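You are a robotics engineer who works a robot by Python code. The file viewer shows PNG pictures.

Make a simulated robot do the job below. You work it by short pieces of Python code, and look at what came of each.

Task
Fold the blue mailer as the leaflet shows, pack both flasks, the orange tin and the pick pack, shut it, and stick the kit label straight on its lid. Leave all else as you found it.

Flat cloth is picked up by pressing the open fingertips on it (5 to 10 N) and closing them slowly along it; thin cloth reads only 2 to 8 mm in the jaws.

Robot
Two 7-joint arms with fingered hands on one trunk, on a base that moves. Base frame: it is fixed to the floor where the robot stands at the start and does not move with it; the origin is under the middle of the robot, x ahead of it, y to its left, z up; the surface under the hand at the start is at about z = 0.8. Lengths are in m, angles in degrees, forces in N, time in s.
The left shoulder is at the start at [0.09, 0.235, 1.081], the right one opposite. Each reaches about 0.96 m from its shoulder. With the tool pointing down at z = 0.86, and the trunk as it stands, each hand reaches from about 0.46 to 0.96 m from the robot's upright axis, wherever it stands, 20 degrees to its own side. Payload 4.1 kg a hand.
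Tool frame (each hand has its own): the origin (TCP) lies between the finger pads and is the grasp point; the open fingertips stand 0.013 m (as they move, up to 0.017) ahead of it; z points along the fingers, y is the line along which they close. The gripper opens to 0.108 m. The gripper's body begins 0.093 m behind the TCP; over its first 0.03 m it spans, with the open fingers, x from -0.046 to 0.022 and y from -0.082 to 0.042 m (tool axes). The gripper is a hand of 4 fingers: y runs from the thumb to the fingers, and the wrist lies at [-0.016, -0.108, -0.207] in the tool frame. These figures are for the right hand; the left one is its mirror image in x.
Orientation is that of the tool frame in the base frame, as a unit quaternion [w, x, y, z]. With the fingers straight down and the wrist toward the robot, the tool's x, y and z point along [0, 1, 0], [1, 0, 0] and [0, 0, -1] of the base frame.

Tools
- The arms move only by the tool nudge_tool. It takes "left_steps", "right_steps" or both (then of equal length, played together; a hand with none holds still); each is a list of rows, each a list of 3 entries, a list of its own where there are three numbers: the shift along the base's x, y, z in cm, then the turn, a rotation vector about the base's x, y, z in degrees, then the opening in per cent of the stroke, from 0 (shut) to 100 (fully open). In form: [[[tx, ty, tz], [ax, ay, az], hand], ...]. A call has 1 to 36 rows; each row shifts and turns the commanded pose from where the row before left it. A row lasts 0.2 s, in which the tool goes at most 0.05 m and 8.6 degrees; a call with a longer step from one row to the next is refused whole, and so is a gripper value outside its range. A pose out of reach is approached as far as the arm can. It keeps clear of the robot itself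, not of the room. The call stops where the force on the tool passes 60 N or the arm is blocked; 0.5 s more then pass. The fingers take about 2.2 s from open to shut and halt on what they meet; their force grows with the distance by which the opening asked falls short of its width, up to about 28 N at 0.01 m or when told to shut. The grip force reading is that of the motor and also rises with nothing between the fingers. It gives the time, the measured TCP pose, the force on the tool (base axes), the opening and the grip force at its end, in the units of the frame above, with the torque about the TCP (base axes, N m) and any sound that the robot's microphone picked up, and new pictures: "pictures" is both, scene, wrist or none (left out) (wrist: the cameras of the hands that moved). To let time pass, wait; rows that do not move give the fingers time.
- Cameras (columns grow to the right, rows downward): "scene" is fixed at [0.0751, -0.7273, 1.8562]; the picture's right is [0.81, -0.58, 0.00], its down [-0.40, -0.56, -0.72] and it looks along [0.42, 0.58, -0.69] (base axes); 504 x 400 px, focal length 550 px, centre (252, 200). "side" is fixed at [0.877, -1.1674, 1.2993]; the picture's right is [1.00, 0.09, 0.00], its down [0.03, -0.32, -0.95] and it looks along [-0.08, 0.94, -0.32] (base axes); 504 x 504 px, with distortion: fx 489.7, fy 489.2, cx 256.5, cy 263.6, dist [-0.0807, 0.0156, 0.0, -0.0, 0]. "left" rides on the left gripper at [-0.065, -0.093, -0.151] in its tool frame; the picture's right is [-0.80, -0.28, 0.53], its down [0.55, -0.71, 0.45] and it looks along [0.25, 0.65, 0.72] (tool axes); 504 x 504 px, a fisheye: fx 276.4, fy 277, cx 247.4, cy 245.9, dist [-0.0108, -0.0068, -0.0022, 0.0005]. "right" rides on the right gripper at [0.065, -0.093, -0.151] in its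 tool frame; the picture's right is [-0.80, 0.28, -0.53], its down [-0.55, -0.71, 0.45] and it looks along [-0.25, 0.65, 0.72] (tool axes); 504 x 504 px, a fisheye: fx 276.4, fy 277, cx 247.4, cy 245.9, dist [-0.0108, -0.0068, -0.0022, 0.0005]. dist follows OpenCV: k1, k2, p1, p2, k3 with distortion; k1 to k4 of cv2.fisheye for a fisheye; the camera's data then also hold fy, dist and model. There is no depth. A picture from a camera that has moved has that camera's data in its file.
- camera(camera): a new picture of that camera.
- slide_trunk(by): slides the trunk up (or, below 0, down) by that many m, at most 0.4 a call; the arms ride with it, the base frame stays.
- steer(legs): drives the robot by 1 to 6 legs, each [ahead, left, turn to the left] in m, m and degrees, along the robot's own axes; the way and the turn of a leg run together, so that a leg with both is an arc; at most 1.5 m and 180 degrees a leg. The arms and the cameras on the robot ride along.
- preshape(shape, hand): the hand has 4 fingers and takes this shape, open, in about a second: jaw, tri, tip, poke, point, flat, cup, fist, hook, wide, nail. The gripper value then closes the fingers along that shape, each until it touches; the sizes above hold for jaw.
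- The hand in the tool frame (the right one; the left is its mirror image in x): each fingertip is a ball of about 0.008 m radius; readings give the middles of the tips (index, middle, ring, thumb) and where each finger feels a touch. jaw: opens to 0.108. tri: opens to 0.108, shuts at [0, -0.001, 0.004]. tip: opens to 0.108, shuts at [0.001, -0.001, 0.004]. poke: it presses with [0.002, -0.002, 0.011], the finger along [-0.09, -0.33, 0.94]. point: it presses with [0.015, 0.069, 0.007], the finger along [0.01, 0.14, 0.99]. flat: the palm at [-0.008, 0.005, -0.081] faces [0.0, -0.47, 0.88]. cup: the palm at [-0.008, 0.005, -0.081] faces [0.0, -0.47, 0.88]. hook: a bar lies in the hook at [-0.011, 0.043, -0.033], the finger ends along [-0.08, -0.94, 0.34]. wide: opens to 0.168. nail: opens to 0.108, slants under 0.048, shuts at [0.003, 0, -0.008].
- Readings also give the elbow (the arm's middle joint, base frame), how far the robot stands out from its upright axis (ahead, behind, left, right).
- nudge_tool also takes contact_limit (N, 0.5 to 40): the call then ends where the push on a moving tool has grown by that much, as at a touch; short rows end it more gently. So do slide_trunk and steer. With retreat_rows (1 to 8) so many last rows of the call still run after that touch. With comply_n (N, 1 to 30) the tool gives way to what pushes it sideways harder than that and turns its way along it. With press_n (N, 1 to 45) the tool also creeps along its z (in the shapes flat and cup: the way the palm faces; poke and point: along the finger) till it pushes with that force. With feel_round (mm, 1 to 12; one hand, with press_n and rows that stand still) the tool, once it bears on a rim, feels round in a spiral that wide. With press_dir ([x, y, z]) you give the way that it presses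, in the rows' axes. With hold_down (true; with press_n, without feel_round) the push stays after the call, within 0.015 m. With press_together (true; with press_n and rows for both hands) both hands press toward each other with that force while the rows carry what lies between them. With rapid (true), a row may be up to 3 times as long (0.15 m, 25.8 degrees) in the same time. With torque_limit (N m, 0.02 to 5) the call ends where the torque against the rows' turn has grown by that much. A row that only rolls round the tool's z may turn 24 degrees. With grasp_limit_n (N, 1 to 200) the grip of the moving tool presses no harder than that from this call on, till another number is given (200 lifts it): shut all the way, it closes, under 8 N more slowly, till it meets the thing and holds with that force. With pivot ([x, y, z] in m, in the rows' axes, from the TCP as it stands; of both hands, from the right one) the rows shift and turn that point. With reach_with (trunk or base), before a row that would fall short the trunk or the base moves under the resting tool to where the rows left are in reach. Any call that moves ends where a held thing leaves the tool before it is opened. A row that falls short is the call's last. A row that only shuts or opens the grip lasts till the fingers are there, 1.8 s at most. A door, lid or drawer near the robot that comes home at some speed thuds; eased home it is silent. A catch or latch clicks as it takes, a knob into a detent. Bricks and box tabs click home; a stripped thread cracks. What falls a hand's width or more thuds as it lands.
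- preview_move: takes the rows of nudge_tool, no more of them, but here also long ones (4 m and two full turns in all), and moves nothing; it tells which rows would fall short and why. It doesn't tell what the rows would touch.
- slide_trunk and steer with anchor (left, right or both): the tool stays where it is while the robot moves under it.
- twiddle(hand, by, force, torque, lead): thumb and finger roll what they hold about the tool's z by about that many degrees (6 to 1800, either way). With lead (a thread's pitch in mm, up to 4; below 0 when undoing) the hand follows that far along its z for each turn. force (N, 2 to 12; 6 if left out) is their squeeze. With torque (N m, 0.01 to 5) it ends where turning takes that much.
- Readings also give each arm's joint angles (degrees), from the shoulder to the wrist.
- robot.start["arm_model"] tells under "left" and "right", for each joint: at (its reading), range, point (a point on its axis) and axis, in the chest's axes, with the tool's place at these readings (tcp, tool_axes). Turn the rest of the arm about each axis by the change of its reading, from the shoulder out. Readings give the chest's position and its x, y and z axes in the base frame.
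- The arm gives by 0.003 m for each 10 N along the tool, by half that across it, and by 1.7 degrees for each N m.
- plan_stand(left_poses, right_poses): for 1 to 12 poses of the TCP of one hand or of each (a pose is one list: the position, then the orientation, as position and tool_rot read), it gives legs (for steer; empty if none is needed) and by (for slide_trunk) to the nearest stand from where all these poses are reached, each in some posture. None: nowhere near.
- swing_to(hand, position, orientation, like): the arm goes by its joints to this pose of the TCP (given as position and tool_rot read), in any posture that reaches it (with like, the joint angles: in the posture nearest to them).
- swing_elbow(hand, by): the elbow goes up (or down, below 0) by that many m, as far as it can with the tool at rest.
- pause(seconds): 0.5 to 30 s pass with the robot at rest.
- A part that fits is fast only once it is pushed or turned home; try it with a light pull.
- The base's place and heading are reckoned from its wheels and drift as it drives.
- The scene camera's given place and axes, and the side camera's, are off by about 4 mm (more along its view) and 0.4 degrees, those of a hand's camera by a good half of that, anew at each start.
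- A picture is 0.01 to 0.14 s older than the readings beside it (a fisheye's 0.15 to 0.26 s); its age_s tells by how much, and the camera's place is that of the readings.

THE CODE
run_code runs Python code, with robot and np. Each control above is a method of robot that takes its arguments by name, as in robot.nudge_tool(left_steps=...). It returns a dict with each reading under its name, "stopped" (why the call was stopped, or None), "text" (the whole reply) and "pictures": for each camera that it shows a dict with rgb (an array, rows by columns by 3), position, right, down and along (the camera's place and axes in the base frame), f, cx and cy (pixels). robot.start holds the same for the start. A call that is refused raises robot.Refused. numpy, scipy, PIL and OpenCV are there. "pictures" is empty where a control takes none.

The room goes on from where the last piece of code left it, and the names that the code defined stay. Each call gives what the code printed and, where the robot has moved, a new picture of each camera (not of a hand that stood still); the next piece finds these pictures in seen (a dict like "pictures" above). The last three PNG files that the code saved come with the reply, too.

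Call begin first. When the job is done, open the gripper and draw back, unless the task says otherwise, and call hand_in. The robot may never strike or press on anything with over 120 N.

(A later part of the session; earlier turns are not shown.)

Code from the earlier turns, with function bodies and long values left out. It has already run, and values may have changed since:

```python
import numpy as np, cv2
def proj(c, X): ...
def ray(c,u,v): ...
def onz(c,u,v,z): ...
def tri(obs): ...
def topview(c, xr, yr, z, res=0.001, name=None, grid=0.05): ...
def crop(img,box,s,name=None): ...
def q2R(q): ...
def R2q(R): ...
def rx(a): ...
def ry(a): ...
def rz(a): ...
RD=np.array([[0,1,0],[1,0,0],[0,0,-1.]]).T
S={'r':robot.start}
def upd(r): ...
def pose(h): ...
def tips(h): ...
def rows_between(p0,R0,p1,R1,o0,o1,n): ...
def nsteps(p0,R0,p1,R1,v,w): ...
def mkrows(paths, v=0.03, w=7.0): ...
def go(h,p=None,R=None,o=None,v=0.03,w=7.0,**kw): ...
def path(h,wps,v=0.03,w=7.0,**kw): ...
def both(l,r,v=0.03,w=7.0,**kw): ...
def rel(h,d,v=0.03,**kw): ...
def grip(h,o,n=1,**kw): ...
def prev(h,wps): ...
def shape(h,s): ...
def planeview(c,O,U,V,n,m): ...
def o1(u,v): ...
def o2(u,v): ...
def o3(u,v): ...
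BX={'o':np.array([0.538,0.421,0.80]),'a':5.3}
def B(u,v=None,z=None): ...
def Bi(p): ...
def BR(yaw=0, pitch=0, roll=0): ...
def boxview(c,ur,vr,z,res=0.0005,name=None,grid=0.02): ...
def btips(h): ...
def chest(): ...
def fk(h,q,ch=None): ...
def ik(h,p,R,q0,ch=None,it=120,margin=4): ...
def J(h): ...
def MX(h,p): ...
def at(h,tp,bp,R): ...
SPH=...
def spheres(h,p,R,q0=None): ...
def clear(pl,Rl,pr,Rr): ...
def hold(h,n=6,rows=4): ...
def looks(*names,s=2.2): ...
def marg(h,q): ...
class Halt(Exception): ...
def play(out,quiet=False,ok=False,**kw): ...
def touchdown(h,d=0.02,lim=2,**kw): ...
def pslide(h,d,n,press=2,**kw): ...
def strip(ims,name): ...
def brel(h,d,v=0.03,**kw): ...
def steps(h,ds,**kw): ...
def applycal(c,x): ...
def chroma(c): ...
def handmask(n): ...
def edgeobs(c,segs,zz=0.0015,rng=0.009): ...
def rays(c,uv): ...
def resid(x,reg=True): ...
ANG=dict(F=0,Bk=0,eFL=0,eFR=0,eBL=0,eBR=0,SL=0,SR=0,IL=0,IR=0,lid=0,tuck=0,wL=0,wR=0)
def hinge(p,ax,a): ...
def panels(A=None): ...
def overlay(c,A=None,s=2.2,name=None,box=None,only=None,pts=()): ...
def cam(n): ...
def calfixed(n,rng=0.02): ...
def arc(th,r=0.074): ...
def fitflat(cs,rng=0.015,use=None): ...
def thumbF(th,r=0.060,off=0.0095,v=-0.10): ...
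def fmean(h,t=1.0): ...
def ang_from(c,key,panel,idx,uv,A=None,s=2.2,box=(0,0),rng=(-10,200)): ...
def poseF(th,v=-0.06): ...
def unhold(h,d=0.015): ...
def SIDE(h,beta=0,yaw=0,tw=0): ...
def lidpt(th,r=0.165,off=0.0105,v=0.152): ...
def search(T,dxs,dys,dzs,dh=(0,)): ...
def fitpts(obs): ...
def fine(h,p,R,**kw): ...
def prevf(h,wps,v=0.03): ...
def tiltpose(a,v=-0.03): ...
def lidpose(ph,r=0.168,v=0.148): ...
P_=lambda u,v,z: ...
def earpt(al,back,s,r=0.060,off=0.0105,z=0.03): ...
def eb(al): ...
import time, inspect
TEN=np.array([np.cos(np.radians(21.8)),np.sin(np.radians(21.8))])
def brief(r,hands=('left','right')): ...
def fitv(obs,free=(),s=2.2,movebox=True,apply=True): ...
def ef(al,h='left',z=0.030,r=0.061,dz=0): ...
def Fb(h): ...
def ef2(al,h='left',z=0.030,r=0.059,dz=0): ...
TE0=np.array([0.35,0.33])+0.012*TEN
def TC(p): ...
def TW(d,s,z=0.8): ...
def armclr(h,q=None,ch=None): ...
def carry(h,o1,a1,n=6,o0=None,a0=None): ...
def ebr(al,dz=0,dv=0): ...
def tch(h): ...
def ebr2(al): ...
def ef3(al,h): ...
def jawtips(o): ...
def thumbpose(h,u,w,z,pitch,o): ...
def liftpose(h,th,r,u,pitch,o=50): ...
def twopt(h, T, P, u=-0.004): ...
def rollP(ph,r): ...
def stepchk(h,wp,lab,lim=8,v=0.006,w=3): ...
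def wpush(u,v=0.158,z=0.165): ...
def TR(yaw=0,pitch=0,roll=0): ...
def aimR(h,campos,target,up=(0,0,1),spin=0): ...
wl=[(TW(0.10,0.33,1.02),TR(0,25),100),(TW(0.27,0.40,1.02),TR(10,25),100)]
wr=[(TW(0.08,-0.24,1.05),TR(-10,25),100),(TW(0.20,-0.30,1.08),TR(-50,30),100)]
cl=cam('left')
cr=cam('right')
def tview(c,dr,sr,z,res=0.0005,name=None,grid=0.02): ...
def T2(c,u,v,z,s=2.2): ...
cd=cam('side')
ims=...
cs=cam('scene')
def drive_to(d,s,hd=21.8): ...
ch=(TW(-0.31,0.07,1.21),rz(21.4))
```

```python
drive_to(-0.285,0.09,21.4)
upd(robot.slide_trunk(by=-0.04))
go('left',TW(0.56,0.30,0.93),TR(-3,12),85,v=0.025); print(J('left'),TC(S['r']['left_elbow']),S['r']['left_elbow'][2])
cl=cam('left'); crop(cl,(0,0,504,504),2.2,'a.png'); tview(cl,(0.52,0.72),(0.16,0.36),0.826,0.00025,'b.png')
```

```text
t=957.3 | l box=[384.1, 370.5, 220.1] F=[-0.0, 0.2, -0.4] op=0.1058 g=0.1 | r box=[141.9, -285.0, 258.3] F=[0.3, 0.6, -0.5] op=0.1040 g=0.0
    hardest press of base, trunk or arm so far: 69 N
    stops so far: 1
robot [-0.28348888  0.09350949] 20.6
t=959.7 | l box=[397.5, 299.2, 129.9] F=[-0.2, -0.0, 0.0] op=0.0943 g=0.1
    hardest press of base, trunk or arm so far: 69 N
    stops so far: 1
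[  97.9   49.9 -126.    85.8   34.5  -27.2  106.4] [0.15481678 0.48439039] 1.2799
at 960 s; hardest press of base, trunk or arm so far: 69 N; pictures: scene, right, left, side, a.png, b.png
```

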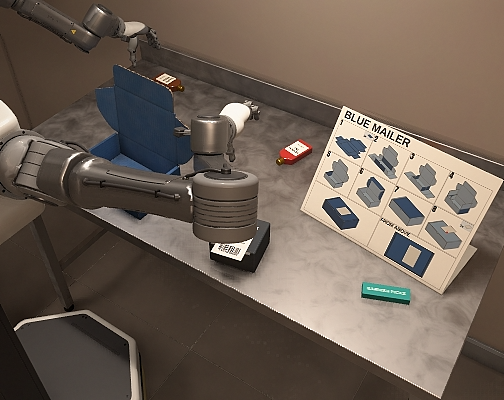

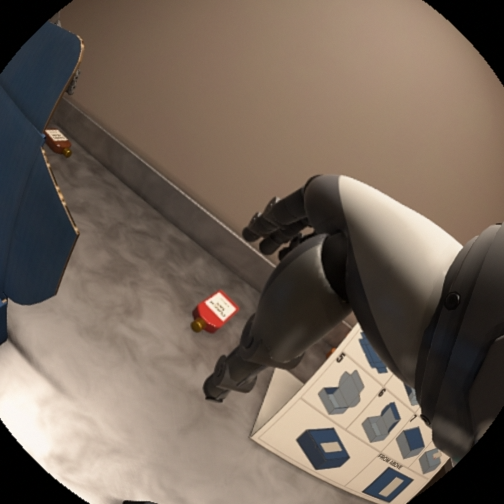

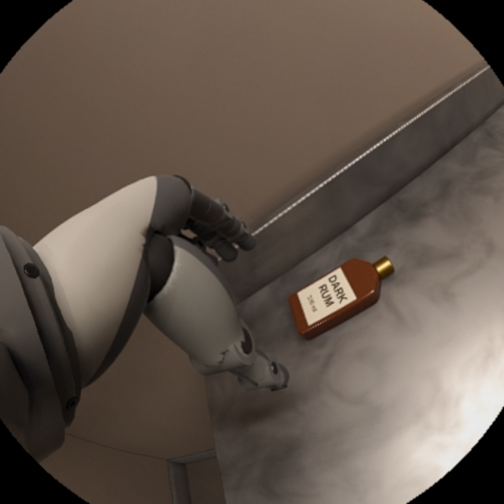

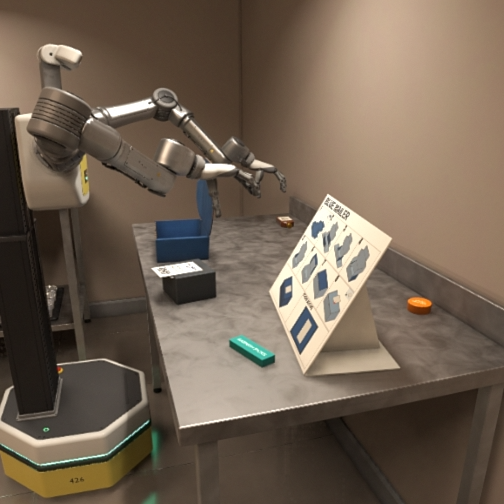

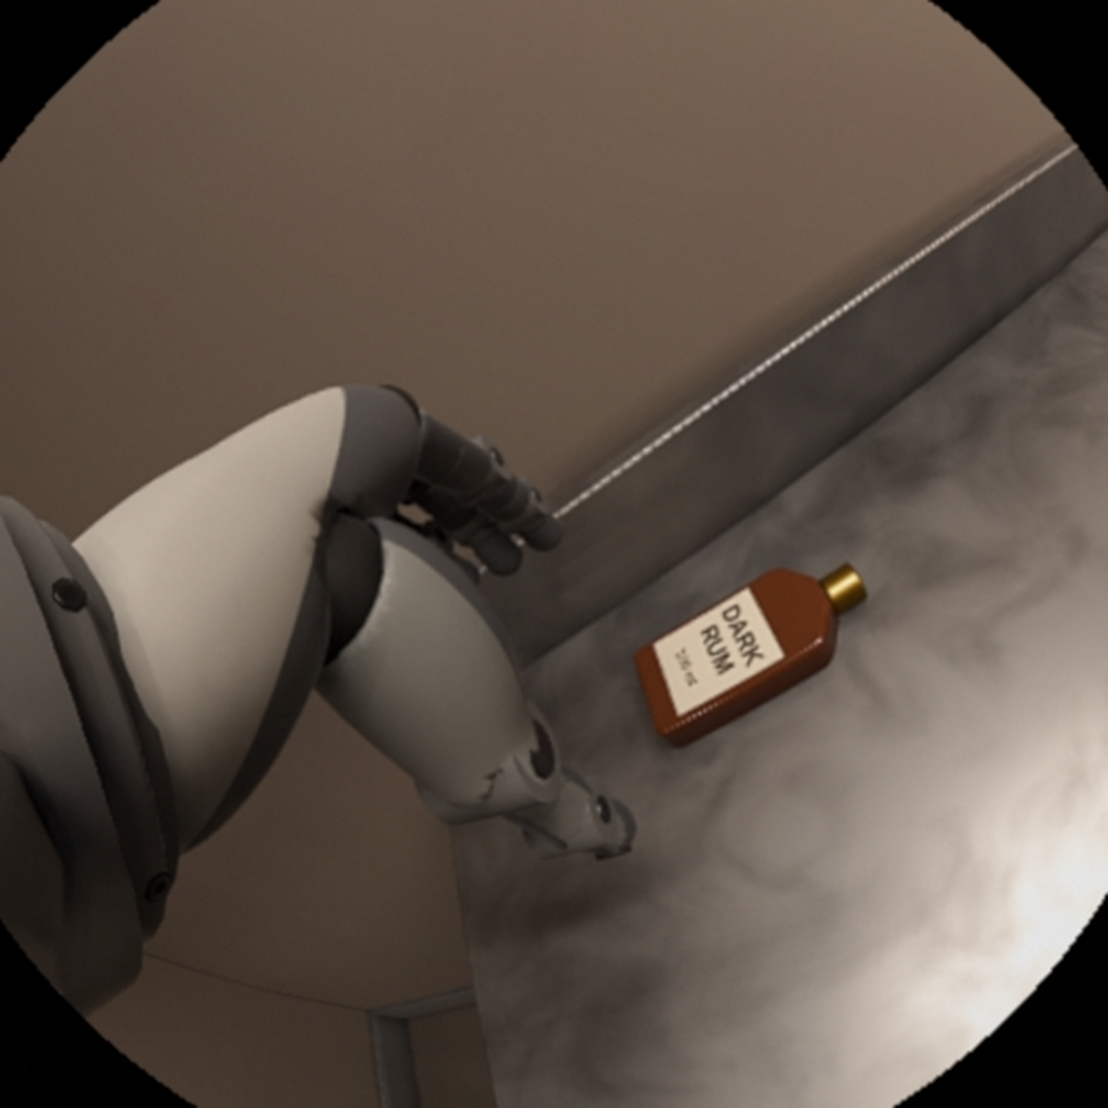

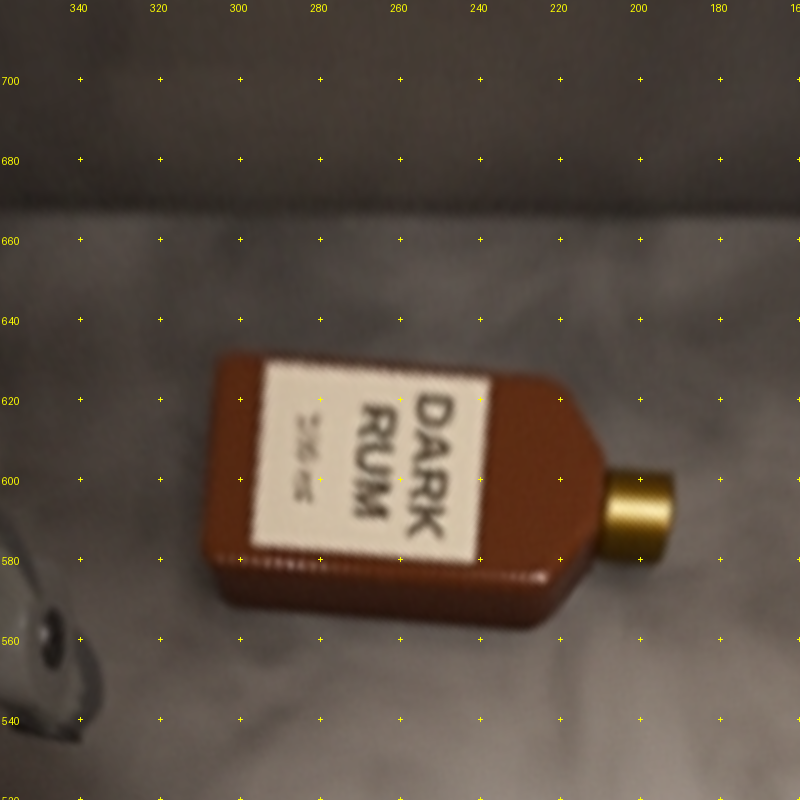

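```python
h='left'; Rg=TR(-4.5,3)
go(h,TW(0.603,0.254,0.87),Rg,72,v=0.02,quiet=True); print(np.round(TC(pose(h)[0]),4),J(h))
fine(h,TW(0.603,0.254,0.835),Rg,v=0.008,quiet=True)
go(h,TW(0.603,0.254,0.8175),Rg,v=0.004,contact_limit=4,ok=True); print(np.round(TC(pose(h)[0]),4),np.round(tips(h)[:,2],4))
grip(h,30,2,grasp_limit_n=16); grip(h,30,2)
rel(h,[0,0,0.03],v=0.008)
cl=cam('left'); crop(cl,(0,0,504,504),2.2,'a.png')
```

```text
[0.6039 0.2571] [  92.6   33.4 -123.5   62.6   75.5  -23.6   69.9]
t=964.9 | l box=[447.9, 256.5, 17.9] F=[0.3, -0.5, 0.3] op=0.0794 g=0.1
    hardest press of base, trunk or arm so far: 69 N
    stops so far: 1
[0.6046 0.2531] [0.8162 0.8168 0.8209 0.8123]
t=966.6 | l box=[448.2, 256.4, 18.0] F=[0.5, -0.6, 0.9] op=0.0495 g=15.7
    left_mean force: [0.08, 0.02, 0.44]
    left_touch: [[-0.008, 0.0268, 0.0036], [0.01, 0.0265, 0.0044], [0.0271, 0.0264, 0.0], [0.0025, -0.0288, 0.0032]]
    right_mean force: [-0.15, 0.02, -0.01]
    hardest press of base, trunk or arm so far: 69 N
    stops so far: 1
t=967.5 | l box=[448.2, 256.4, 17.9] F=[1.3, -0.1, 1.5] op=0.0494 g=16.1
    left_mean force: [0.25, 0.01, 1.15]
    left_touch: [[-0.0084, 0.0274, 0.004], [0.0105, 0.0261, 0.0038], [0.0263, 0.0262, -0.0007], [0.0025, -0.0289, 0.0034]]
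    right_mean force: [-0.08, -0.1, -0.18]
    hardest press of base, trunk or arm so far: 69 N
    stops so far: 1
t=968.8 | l box=[446.5, 255.3, 48.7] F=[-0.9, -0.0, -2.5] op=0.0490 g=16.5
    left_touch: [[-0.0088, 0.0272, 0.0039], [0.01, 0.0265, 0.004], [0.0272, 0.0262, -0.0001], [0.003, -0.0287, 0.0035]]
    hardest press of base, trunk or arm so far: 69 N
    stops so far: 1
at 969 s; hardest press of base, trunk or arm so far: 69 N; pictures: scene, left, side, a.png
```

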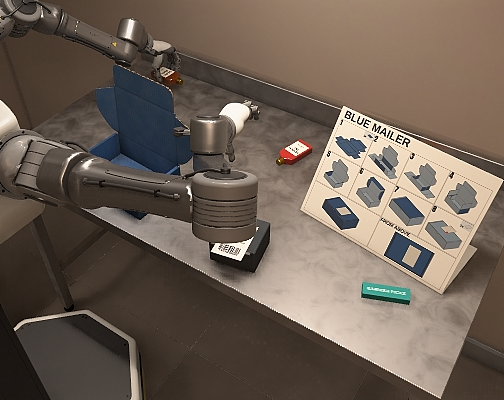

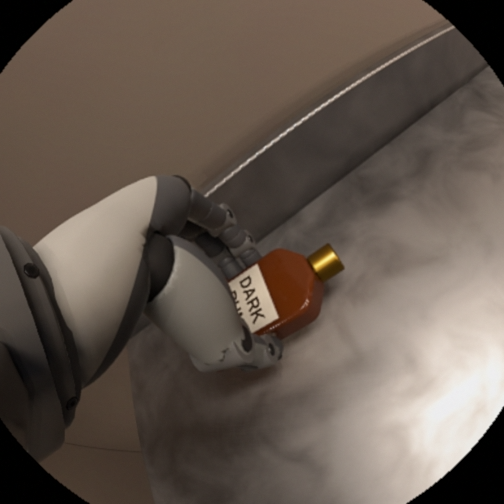

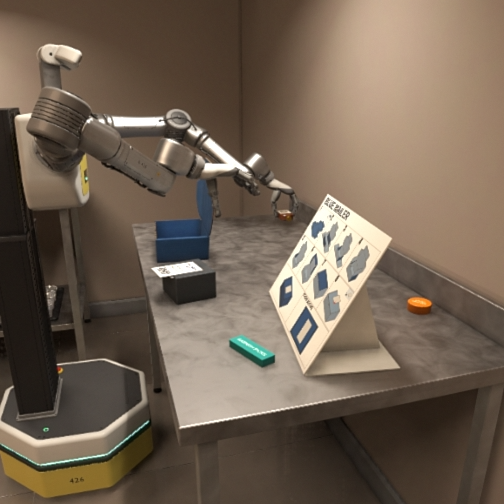

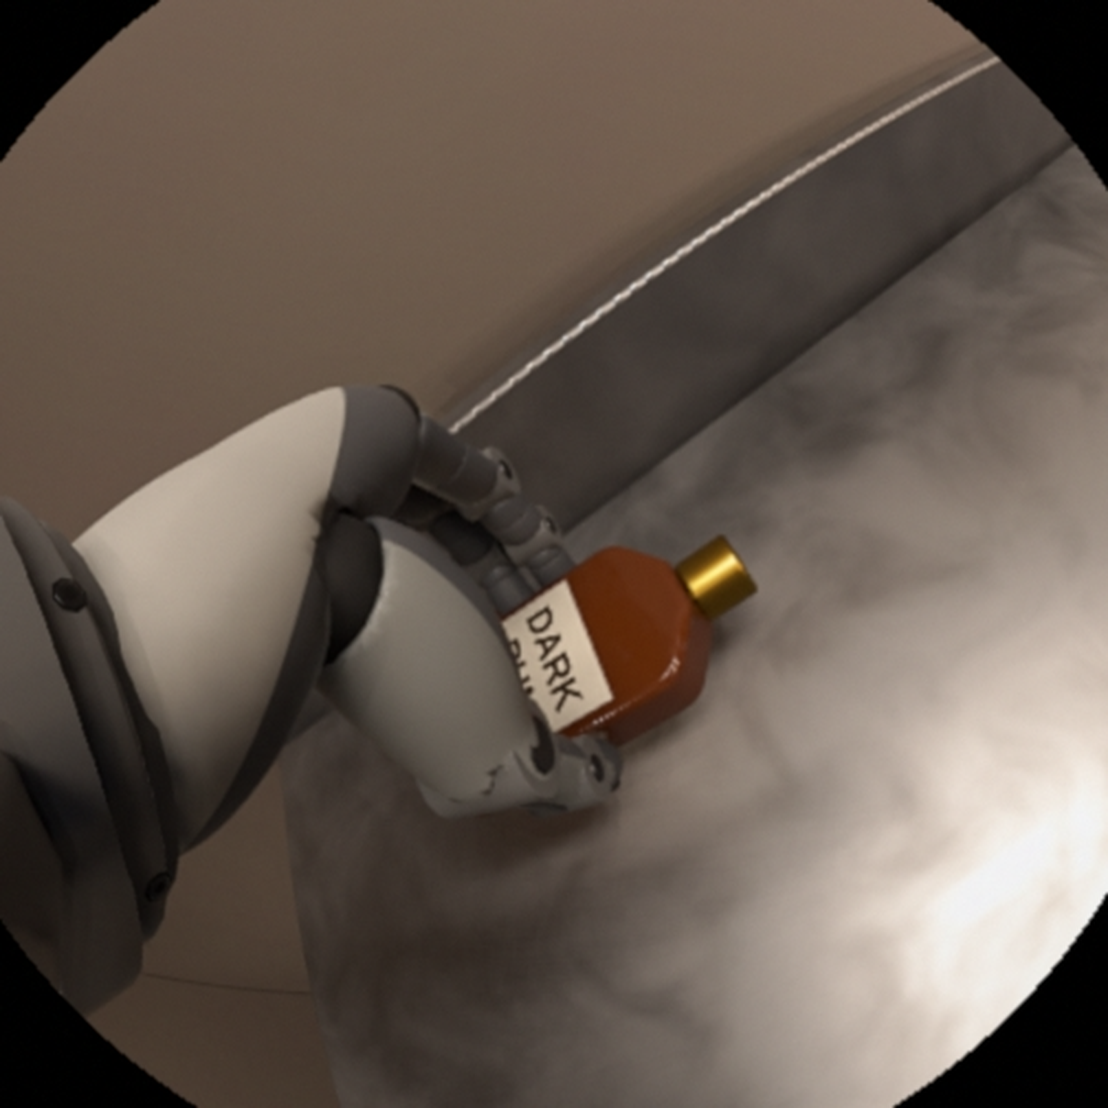

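```python
path(h,[(TW(0.58,0.32,0.93),None,None),(TW(0.42,0.40,0.95),TR(-20,8),None)],v=0.025,quiet=True)
drive_to(-0.50,0.07,21.4)
path(h,[(TW(0.11,0.33,0.95),TR(-50,6),None),(B(-0.01,0.10,0.14),BR(-88,3),None)],v=0.025); print(J(h))
go('right',B(-0.09,-0.24,0.19),BR(20,22,0),v=0.03,quiet=True)
cl=cam('left'); cr=cam('right'); overlay(cl,name='a.png',only=['base','F','Bk','SL','SR','IL','IR','lid']); overlay(cr,name='b.png',only=['base','F','Bk','SL','SR','IL','IR','lid'])
```

```text
t=974.4 | l box=[46.6, 347.3, 149.8] F=[0.9, -0.2, -0.9] op=0.0493 g=16.0 | r box=[-70.1, -326.5, 216.8] F=[-0.2, -1.2, 0.7] op=0.1040 g=0.1
    left_touch: [[-0.0084, 0.0276, 0.0045], [0.0101, 0.0253, 0.004], [0.0267, 0.0257, 0.0004], [0.0036, -0.0299, 0.0026]]
    hardest press of base, trunk or arm so far: 69 N
    stops so far: 1
robot [-0.48979579  0.06832413] 20.7
t=977.7 | l box=[-10.0, 99.2, 141.4] F=[-0.0, -0.4, -1.2] op=0.0492 g=16.4
    left_touch: [[-0.0093, 0.0269, 0.0045], [0.0105, 0.0257, 0.0036], [0.0266, 0.0252, 0.0002], [0.0035, -0.0305, 0.0027]]
    hardest press of base, trunk or arm so far: 69 N
    stops so far: 1
[ 108.8   47.4 -136.6   92.3   11.5   33.8   72.7]
at 979 s; hardest press of base, trunk or arm so far: 69 N; pictures: scene, right, left, side, a.png, b.png
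```

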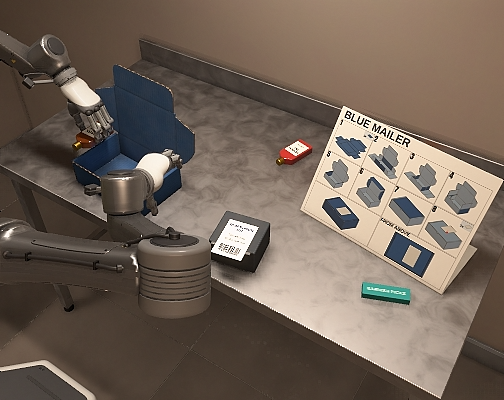

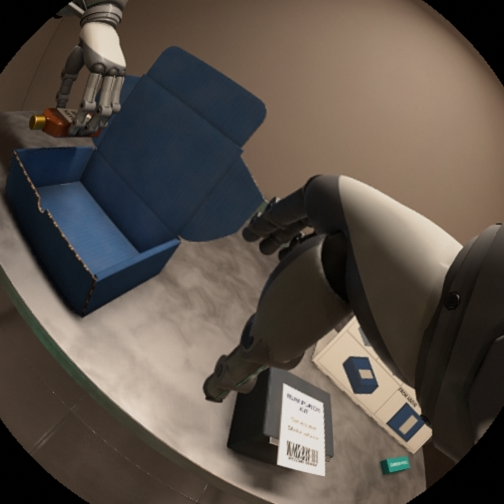

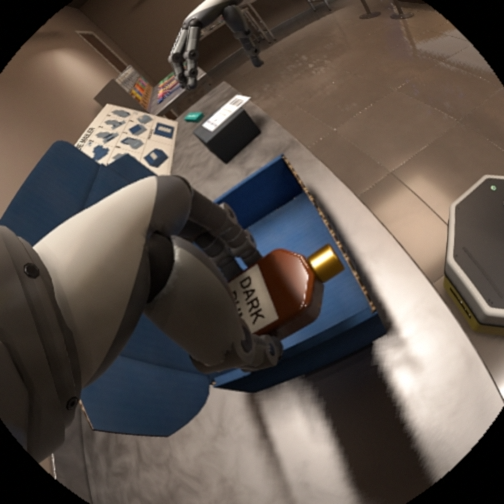

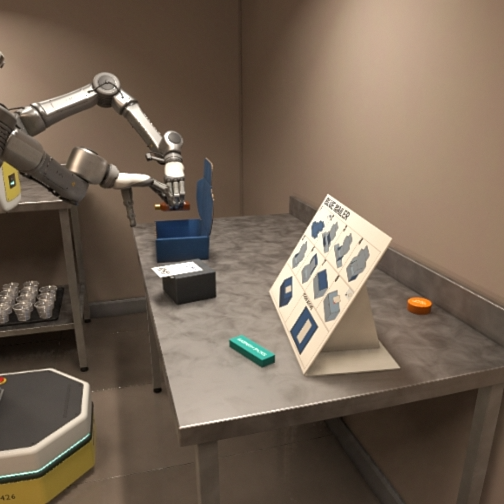

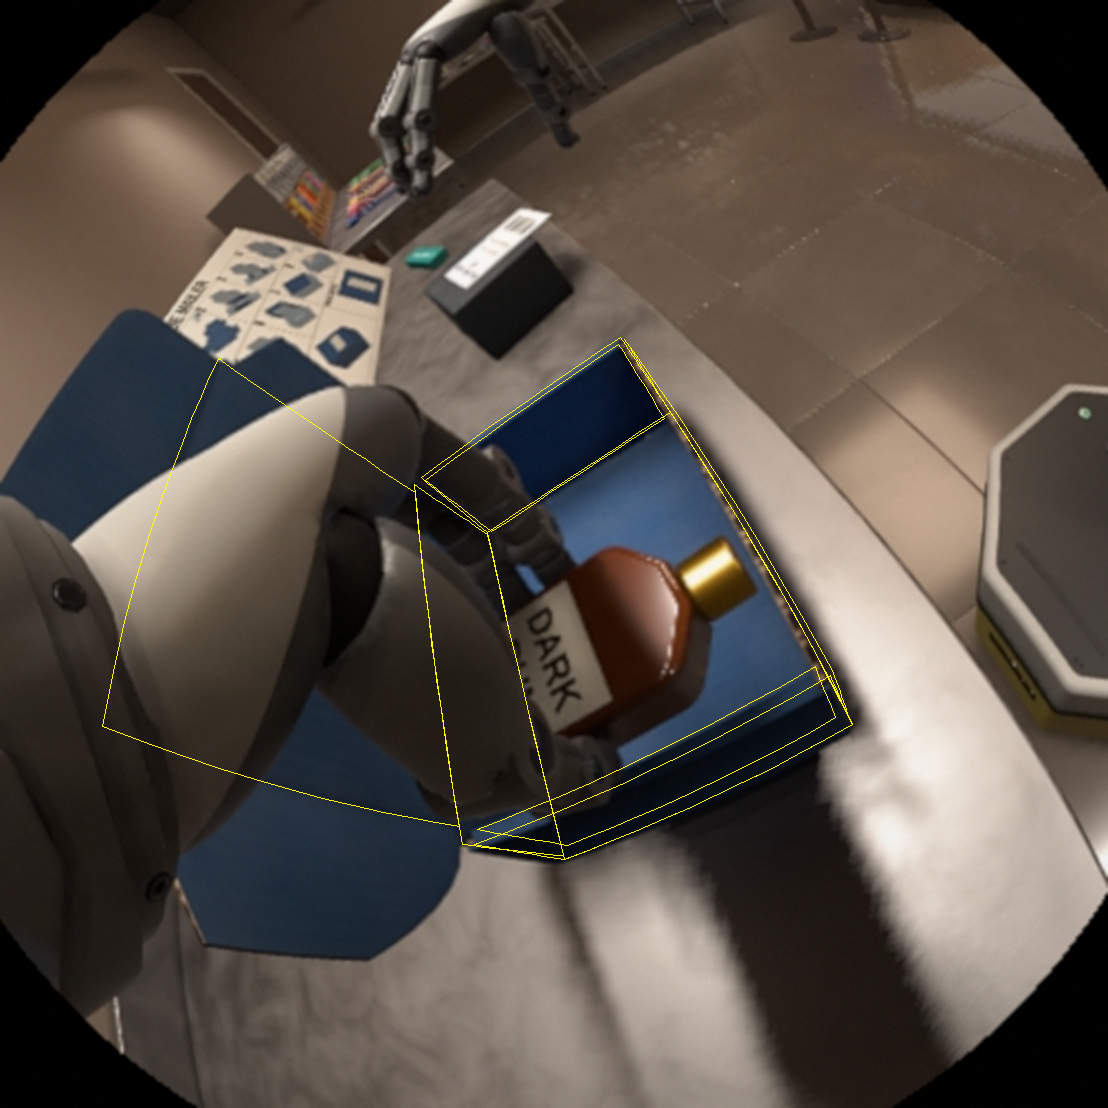

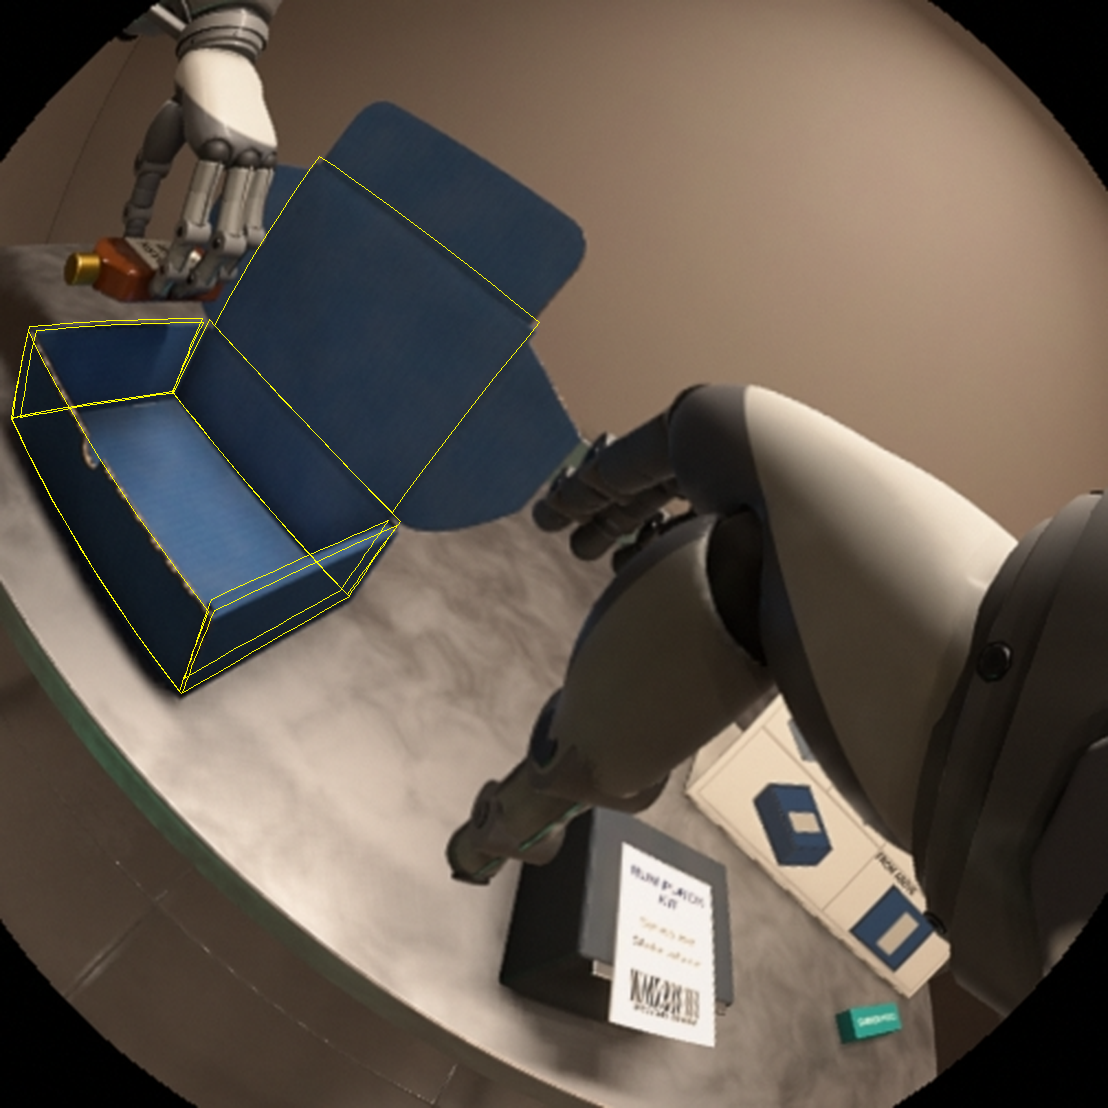

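```python
Rp=BR(-90,3)
go(h,B(0.013,-0.05,0.11),Rp,v=0.02,quiet=True)
fine(h,B(0.013,-0.05,0.035),Rp,v=0.01,quiet=True)
r=rel(h,[0,0,-0.02],v=0.002,contact_limit=2.0,ok=True)
grip(h,58,2); 
rel(h,[0,0,0.035],v=0.008,quiet=True)
go(h,B(0.013,0.02,0.056),Rp,0,v=0.015,quiet=True); grip(h,0,1,quiet=True)
go(h,B(0.013,0.015,0.022),Rp,0,v=0.006,quiet=True)
go(h,B(0.013,-0.027,0.022),Rp,0,v=0.004); print(btips(h))
brel(h,[0,0.015,0],v=0.008,quiet=True); go(h,B(-0.01,0.10,0.15),BR(-80,3),v=0.02,quiet=True)
cl=cam('left'); cr=cam('right'); boxview(cl,(-0.1,0.1),(-0.14,0.14),0.029,0.0004,'a.png'); overlay(cr,name='b.png',only=['base','F','Bk','SL','SR','IL','IR','lid'])
```

```text
t=987.4 | l box=[12.4, -48.9, 22.6] F=[-0.4, 1.1, -1.8] op=0.0492 g=15.9
    left_touch: [[-0.0094, 0.0268, 0.0041], [0.0098, 0.0266, 0.0029], [0.0267, 0.0257, -0.0002], [0.0026, -0.0299, 0.0043]]
    hardest press of base, trunk or arm so far: 69 N
    stops so far: 1
    stopped in row 9 (left hand): the force on the tool changed by as much as was asked
t=989.0 | l box=[12.4, -48.9, 23.0] F=[-0.1, -0.8, -0.5] op=0.0627 g=0.0
    left_mean force: [-0.02, -0.02, -0.38]
    right_mean force: [-0.03, -0.16, -0.14]
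    hardest press of base, trunk or arm so far: 69 N
    stops so far: 1
t=997.0 | l box=[11.9, -27.2, 21.7] F=[-0.3, -0.3, 0.1] op=0.0002 g=15.4
    left_touch: [-, [0.009, 0.026, -0.0025], -, -]
    hardest press of base, trunk or arm so far: 69 N
    stops so far: 1
[[  4.2 -31.5  17.8]
 [ 22.5 -28.2  18.5]
 [ 39.3 -30.8  21.9]
 [ 10.3 -23.6  18.8]]
at 1000 s; hardest press of base, trunk or arm so far: 69 N; pictures: scene, left, side, a.png, b.png
```

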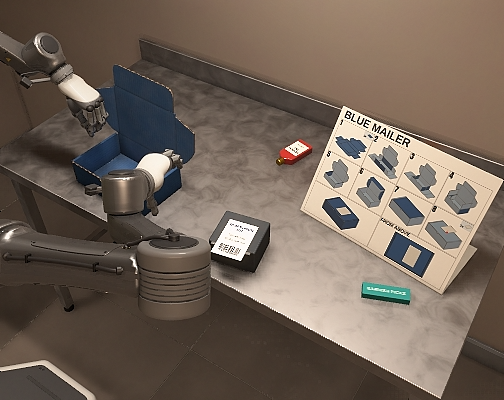

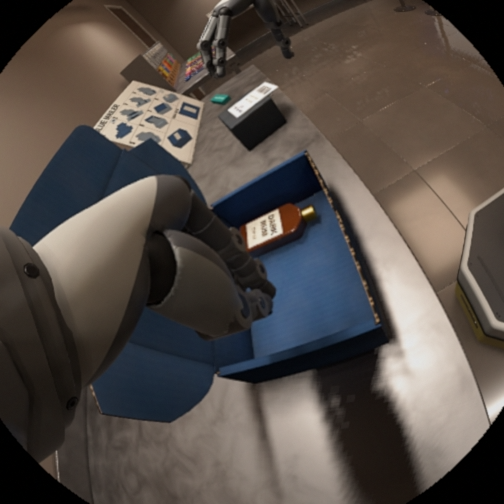

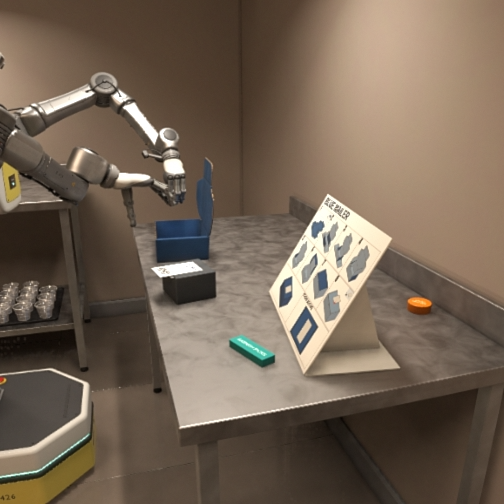

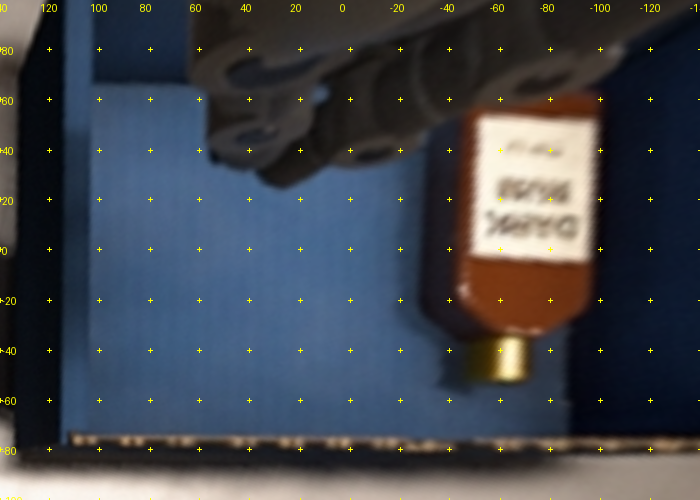

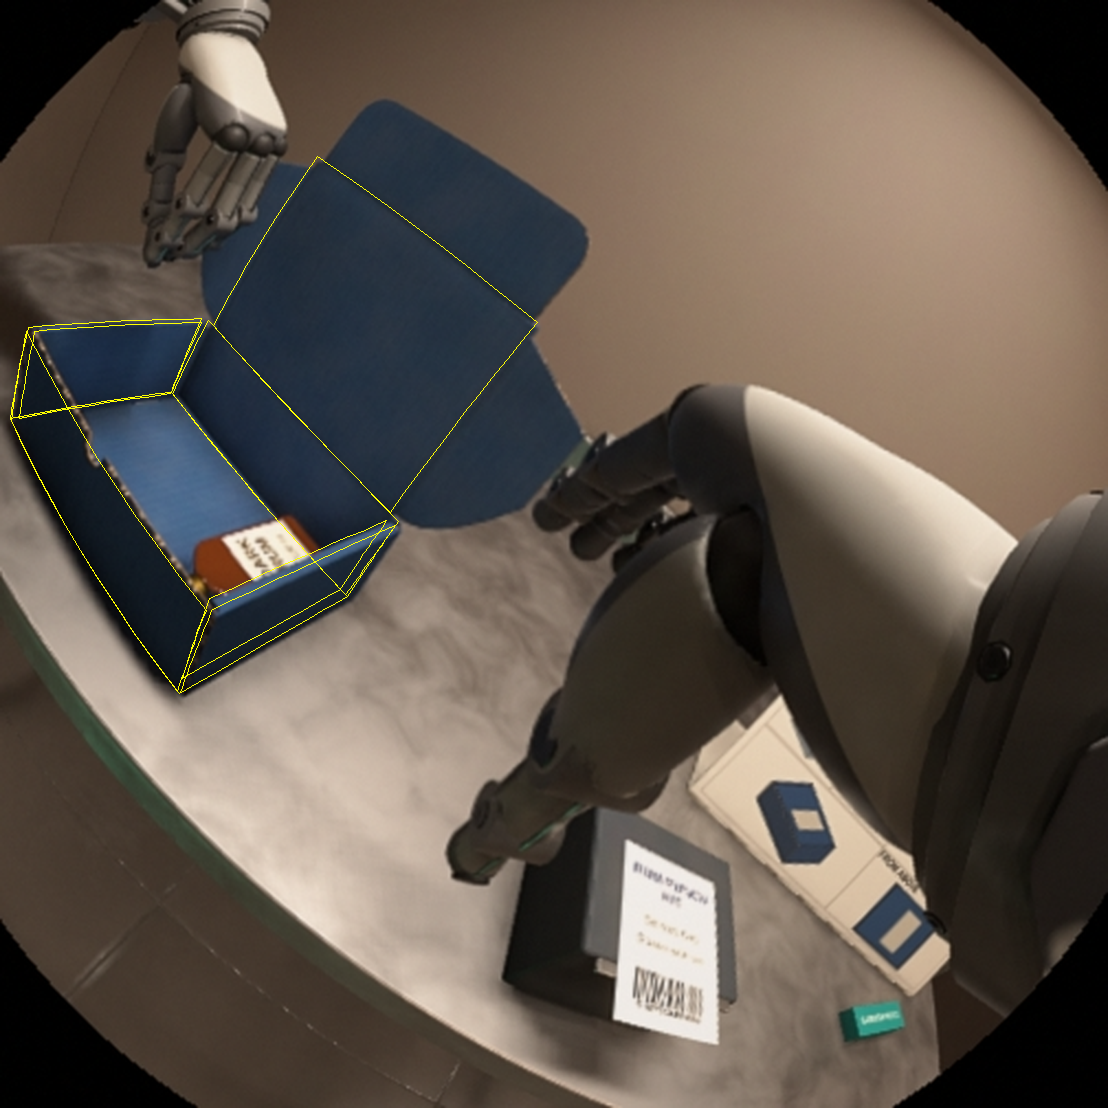

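```python
def quadpts(a,b,c,d,n=24,m=16):
    u=np.linspace(0,1,n)[:,None,None]; v=np.linspace(0,1,m)[None,:,None]
    return ((1-v)*((1-u)*a+u*b)+v*((1-u)*d+u*c)).reshape(-1,3)
LEAF=np.vstack([quadpts(TW(0.311,-0.435),TW(0.243,-0.845),TW(0.395,-0.862,1.065),TW(0.458,-0.455,1.065)),
                quadpts(TW(0.50,-0.47),TW(0.43,-0.872),TW(0.35,-0.86,0.99),TW(0.42,-0.46,0.99))])
DISP=quadpts(TW(0.0,-0.29,0.885),TW(0.16,-0.29,0.885),TW(0.16,-0.45,0.885),TW(0.0,-0.45,0.885),8,8)
from scipy.spatial import cKDTree
def lidpts():
    P_=panels(); out=[]
    for n in ('lid','tuck','wL','wR'):
        q=P_[n]; c=q.mean(0)
        for i in range(len(q)): out.append(quadpts(q[i],q[(i+1)%len(q)],c,c,10,5))
    return B(np.vstack(out))
def armsph(h,q,ch=None):
    p,R,pts,_=fk(h,q,ch)
    c=p+MX(h,SPH[:,:3])@R.T; r=list(SPH[:,3])
    ex=np.vstack([np.linspace(pts[2],pts[3],6),np.linspace(pts[3],pts[5],10)])
    return np.vstack([c,ex]),np.array(r+[0.06]*6+[0.055]*10)
def obsclr(h,q=None,ch=None,trees=None,verbose=False):
    c,r=armsph(h,J(h) if q is None else q,ch)
    trees=trees or {'leaf':cKDTree(LEAF),'lid':cKDTree(lidpts()),'disp':cKDTree(DISP)}
    out={k:float((t.query(c)[0]-r).min()) for k,t in trees.items()}
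    out['wall']=float((0.71-(c[:,:2]-TE0)@TEN-r).min())
    return {k:round(v,3) for k,v in out.items()}
trees={'leaf':cKDTree(LEAF),'lid':cKDTree(lidpts())}
res=[]; seeds=[np.array(x,float) for x in ([95,45,-125,80,20,10,80],[110,40,-140,70,0,0,100],[70,45,-95,70,40,0,50])]
t0=time.time()
for d_ in (-0.24,-0.18):
 for s_ in (-0.45,-0.6):
  for hd in (0,-25):
   for z_ in (1.2,1.3,1.4):
    ch=(TW(d_,s_,z_),rz(21.8+hd))
    for yw in (-45,-70):
     for sd in seeds:
        q,e=ik('left',TW(0.629,-0.65,0.815),TR(yw,0),sd,ch,it=40)
        if e<0.002:
            o=obsclr('left',q,ch,trees); res.append((min(o.values()),d_,s_,hd,z_,yw,o,np.round(q).tolist()))
res.sort(key=lambda t:-t[0]); print(len(res),time.time()-t0)
for r_ in res[:12]: print(r_)
```

```text
39 3.2086782455444336
(0.023, -0.18, -0.6, -25, 1.3, -70, {'leaf': 0.023, 'lid': 0.322, 'wall': 0.027}, [76.0, 39.0, -141.0, 56.0, 47.0, 25.0, 63.0])
(0.021, -0.18, -0.6, -25, 1.2, -70, {'leaf': 0.021, 'lid': 0.285, 'wall': 0.027}, [88.0, 47.0, -143.0, 69.0, 40.0, 22.0, 70.0])
(0.015, -0.18, -0.6, -25, 1.2, -70, {'leaf': 0.015, 'lid': 0.27, 'wall': 0.027}, [85.0, 50.0, -136.0, 66.0, 24.0, 22.0, 81.0])
(0.014, -0.18, -0.6, -25, 1.3, -70, {'leaf': 0.014, 'lid': 0.299, 'wall': 0.027}, [71.0, 42.0, -130.0, 51.0, 26.0, 24.0, 77.0])
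(0.007, -0.18, -0.6, -25, 1.2, -70, {'leaf': 0.007, 'lid': 0.249, 'wall': 0.027}, [80.0, 51.0, -126.0, 62.0, 5.0, 24.0, 94.0])
(0.005, -0.18, -0.6, -25, 1.3, -70, {'leaf': 0.005, 'lid': 0.276, 'wall': 0.027}, [67.0, 43.0, -118.0, 46.0, 5.0, 26.0, 89.0])
(0.004, -0.18, -0.6, -25, 1.2, -45, {'leaf': 0.004, 'lid': 0.27, 'wall': 0.021}, [86.0, 52.0, -133.0, 75.0, 10.0, 0.0, 114.0])
(0.003, -0.18, -0.6, -25, 1.2, -45, {'leaf': 0.003, 'lid': 0.267, 'wall': 0.021}, [86.0, 53.0, -130.0, 80.0, 31.0, -5.0, 91.0])
(0.002, -0.18, -0.6, -25, 1.3, -45, {'leaf': 0.002, 'lid': 0.288, 'wall': 0.021}, [70.0, 47.0, -120.0, 67.0, 28.0, -4.0, 86.0])
(0.002, -0.18, -0.6, -25, 1.3, -45, {'leaf': 0.002, 'lid': 0.29, 'wall': 0.021}, [71.0, 46.0, -123.0, 62.0, 6.0, 1.0, 111.0])
(0.001, -0.18, -0.45, -25, 1.2, -70, {'leaf': 0.001, 'lid': 0.204, 'wall': 0.027}, [86.0, 29.0, -143.0, 48.0, 29.0, 26.0, 95.0])
(0.001, -0.18, -0.45, -25, 1.2, -70, {'leaf': 0.001, 'lid': 0.204, 'wall': 0.027}, [86.0, 29.0, -143.0, 48.0, 29.0, 26.0, 95.0])
at 1000 s; hardest press of base, trunk or arm so far: 69 N; pictures: none, as the robot has not moved
```

```python
go('right',TW(-0.08,-0.50,1.08),TR(-85,35),v=0.03,ok=True); print(J('right'))
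cr=cam('right'); crop(cr,(0,0,504,504),2.2,'a.png')
tview(cr,(-1.0,0.9),(-2.8,-0.6),0.0,0.002,'b.png',0.2)
```

```text
t=1001.4 | r box=[-97.4, -265.9, 197.6] F=[-0.4, 0.2, 0.7] op=0.1040 g=0.0
    right hand out of reach, approached as far as the arm can: row 2 (row 2: joint 3, 4 at its end (1 is at the shoulder); short by 0.016 m and 5.0 degrees)
    hardest press of base, trunk or arm so far: 69 N
    stops so far: 1
[ 110.1   92.8 -146.1  144.3  -14.8  -49.6  119.5]
at 1001 s; hardest press of base, trunk or arm so far: 69 N; pictures: scene, right, side, a.png, b.png
```

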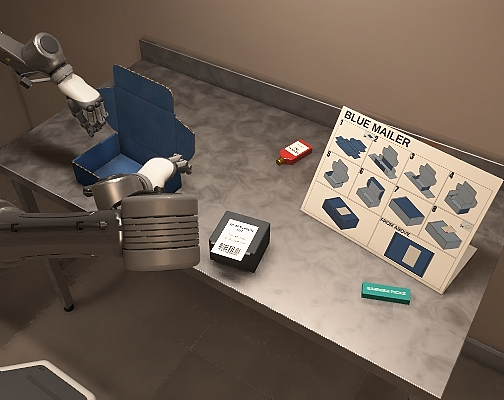

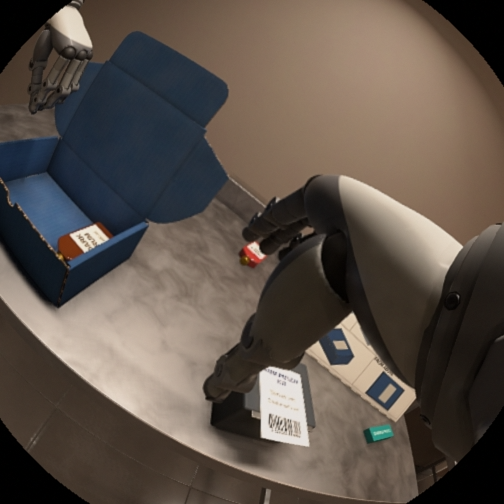

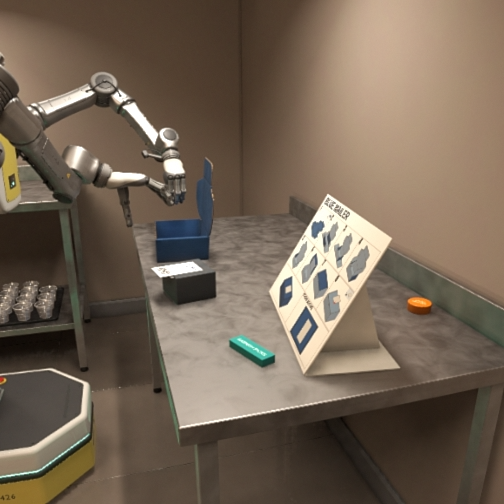

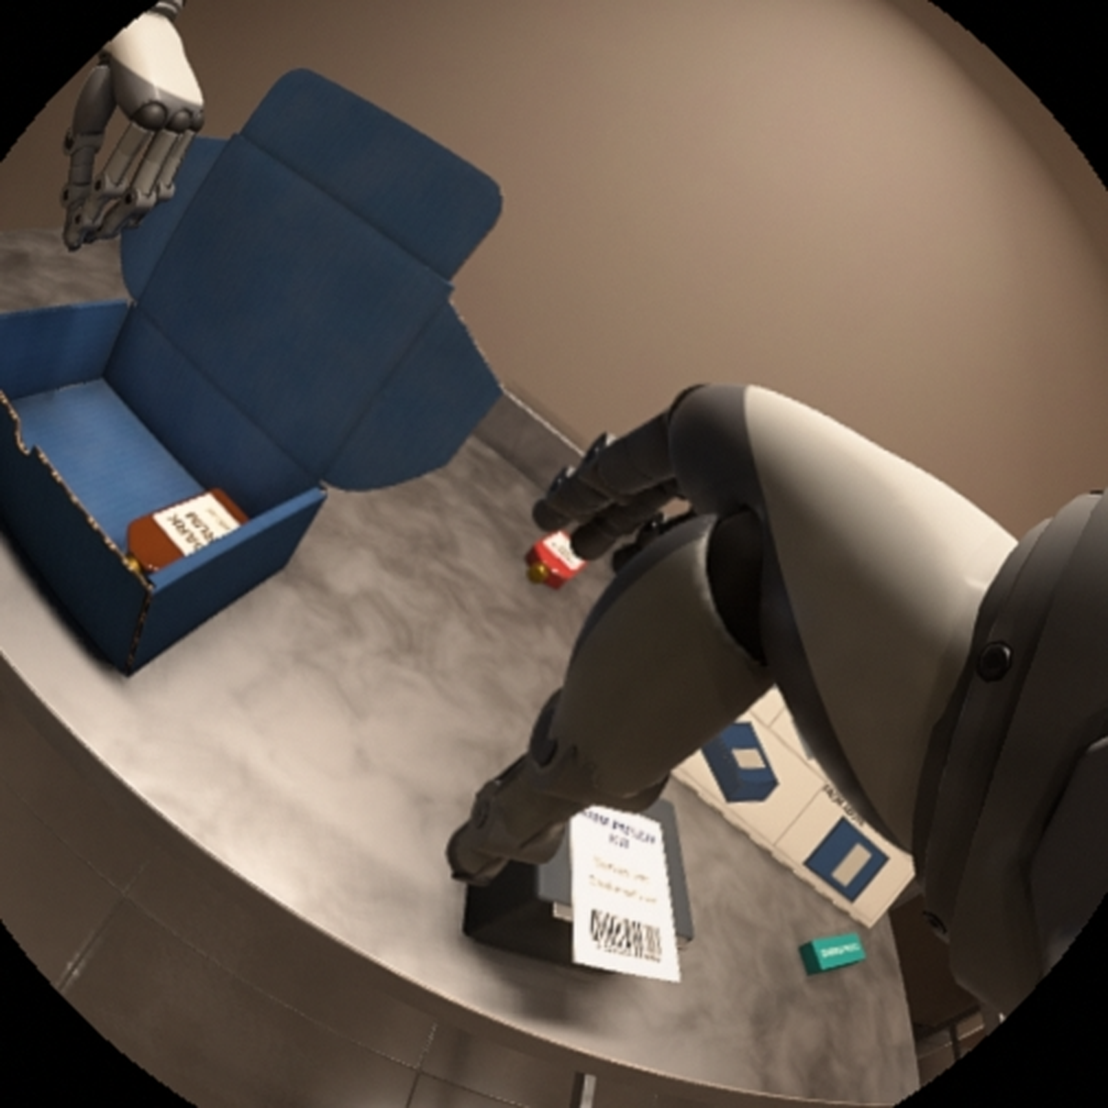

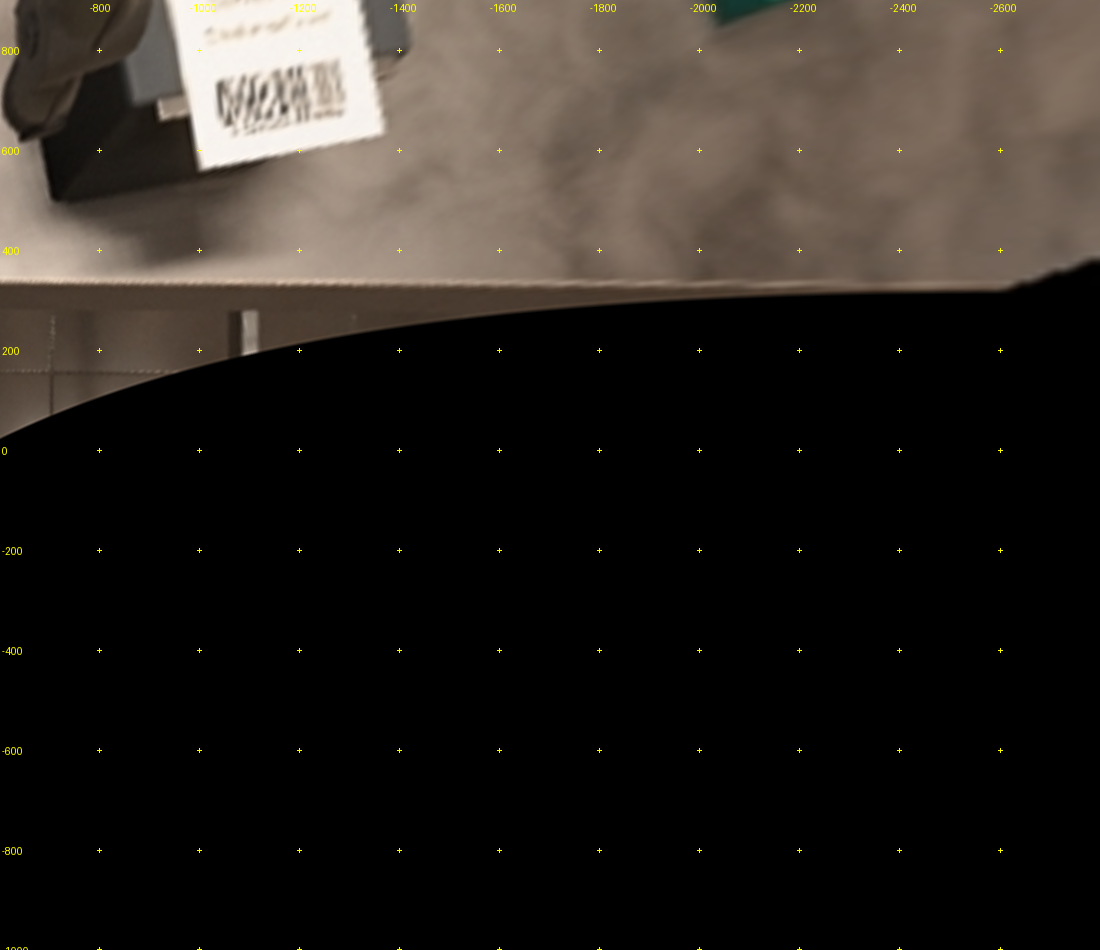

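```python
def RB(x,y,z):
    X,Y,a=S['r']['robot x, y, heading']; return np.array([X,Y,0])+rz(a)@[x,y,0]+[0,0,z]
def RR(yaw=0,pitch=0,roll=0): return rz(S['r']['robot x, y, heading'][2]+yaw)@rx(roll)@ry(-pitch)@RD
def elbow(h,z):
    dz=z-S['r'][h+'_elbow'][2]
    if abs(dz)>0.02: upd(robot.swing_elbow(hand=h,by=float(dz)))
    print(h,'elbow',np.round(TC(S['r'][h+'_elbow']),3),S['r'][h+'_elbow'][2],J(h))
upd(robot.slide_trunk(by=0.05))
elbow('right',1.05)
go('right',RB(0.58,-0.28,1.06),RR(0,25),v=0.03,quiet=True); elbow('right',1.03)
go('left',B(-0.06,0.22,0.20),BR(-45,15),70,v=0.03,quiet=True); elbow('left',1.2)
go('left',RB(0.52,0.40,1.02),RR(-20,15),v=0.03,quiet=True); elbow('left',1.2)
print(TC(pose('left')[0]),TC(pose('right')[0]))
drive_to(-0.50,-0.48,-3.0)
print(obsclr('left'),obsclr('right'))
cr=cam('right'); cl=cam('left'); crop(cr,(0,0,504,504),2.2,'a.png'); crop(cl,(0,0,504,504),2.2,'b.png')
```

```text
right elbow [-0.302 -0.513] 1.3731 [ 111.2   92.7 -146.9  144.4  -14.4  -49.4  119.5]
right elbow [-0.276 -0.469] 1.0275 [ 23.7  53.9 -25.2 141.5  14.4 -84.6  57.8]
left elbow [-0.229  0.644] 1.1964 [ 46.7  78.1 -57.  130.6  57.7 -33.1  27.4]
left elbow [-0.406  0.688] 1.2057 [-11.4  88.2   0.8 135.   52.8 -37.8  37.6]
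[0.03842368 0.45404491] [ 0.08376853 -0.22129078]
t=1018.9 | l box=[21.0, -381.0, 225.0] F=[0.7, 0.2, 0.6] op=0.0743 g=0.0 | r box=[-165.3, -1031.0, 260.4] F=[0.1, -0.6, -0.7] op=0.1040 g=0.1
    hardest press of base, trunk or arm so far: 69 N
    stops so far: 1
robot [-0.50866729 -0.48913374] -3.4
{'leaf': 0.269, 'lid': 0.19, 'disp': 0.137, 'wall': 0.531} {'leaf': 0.445, 'lid': 0.816, 'disp': 0.511, 'wall': 0.788}
at 1019 s; hardest press of base, trunk or arm so far: 69 N; pictures: scene, right, left, side, a.png, b.png
```

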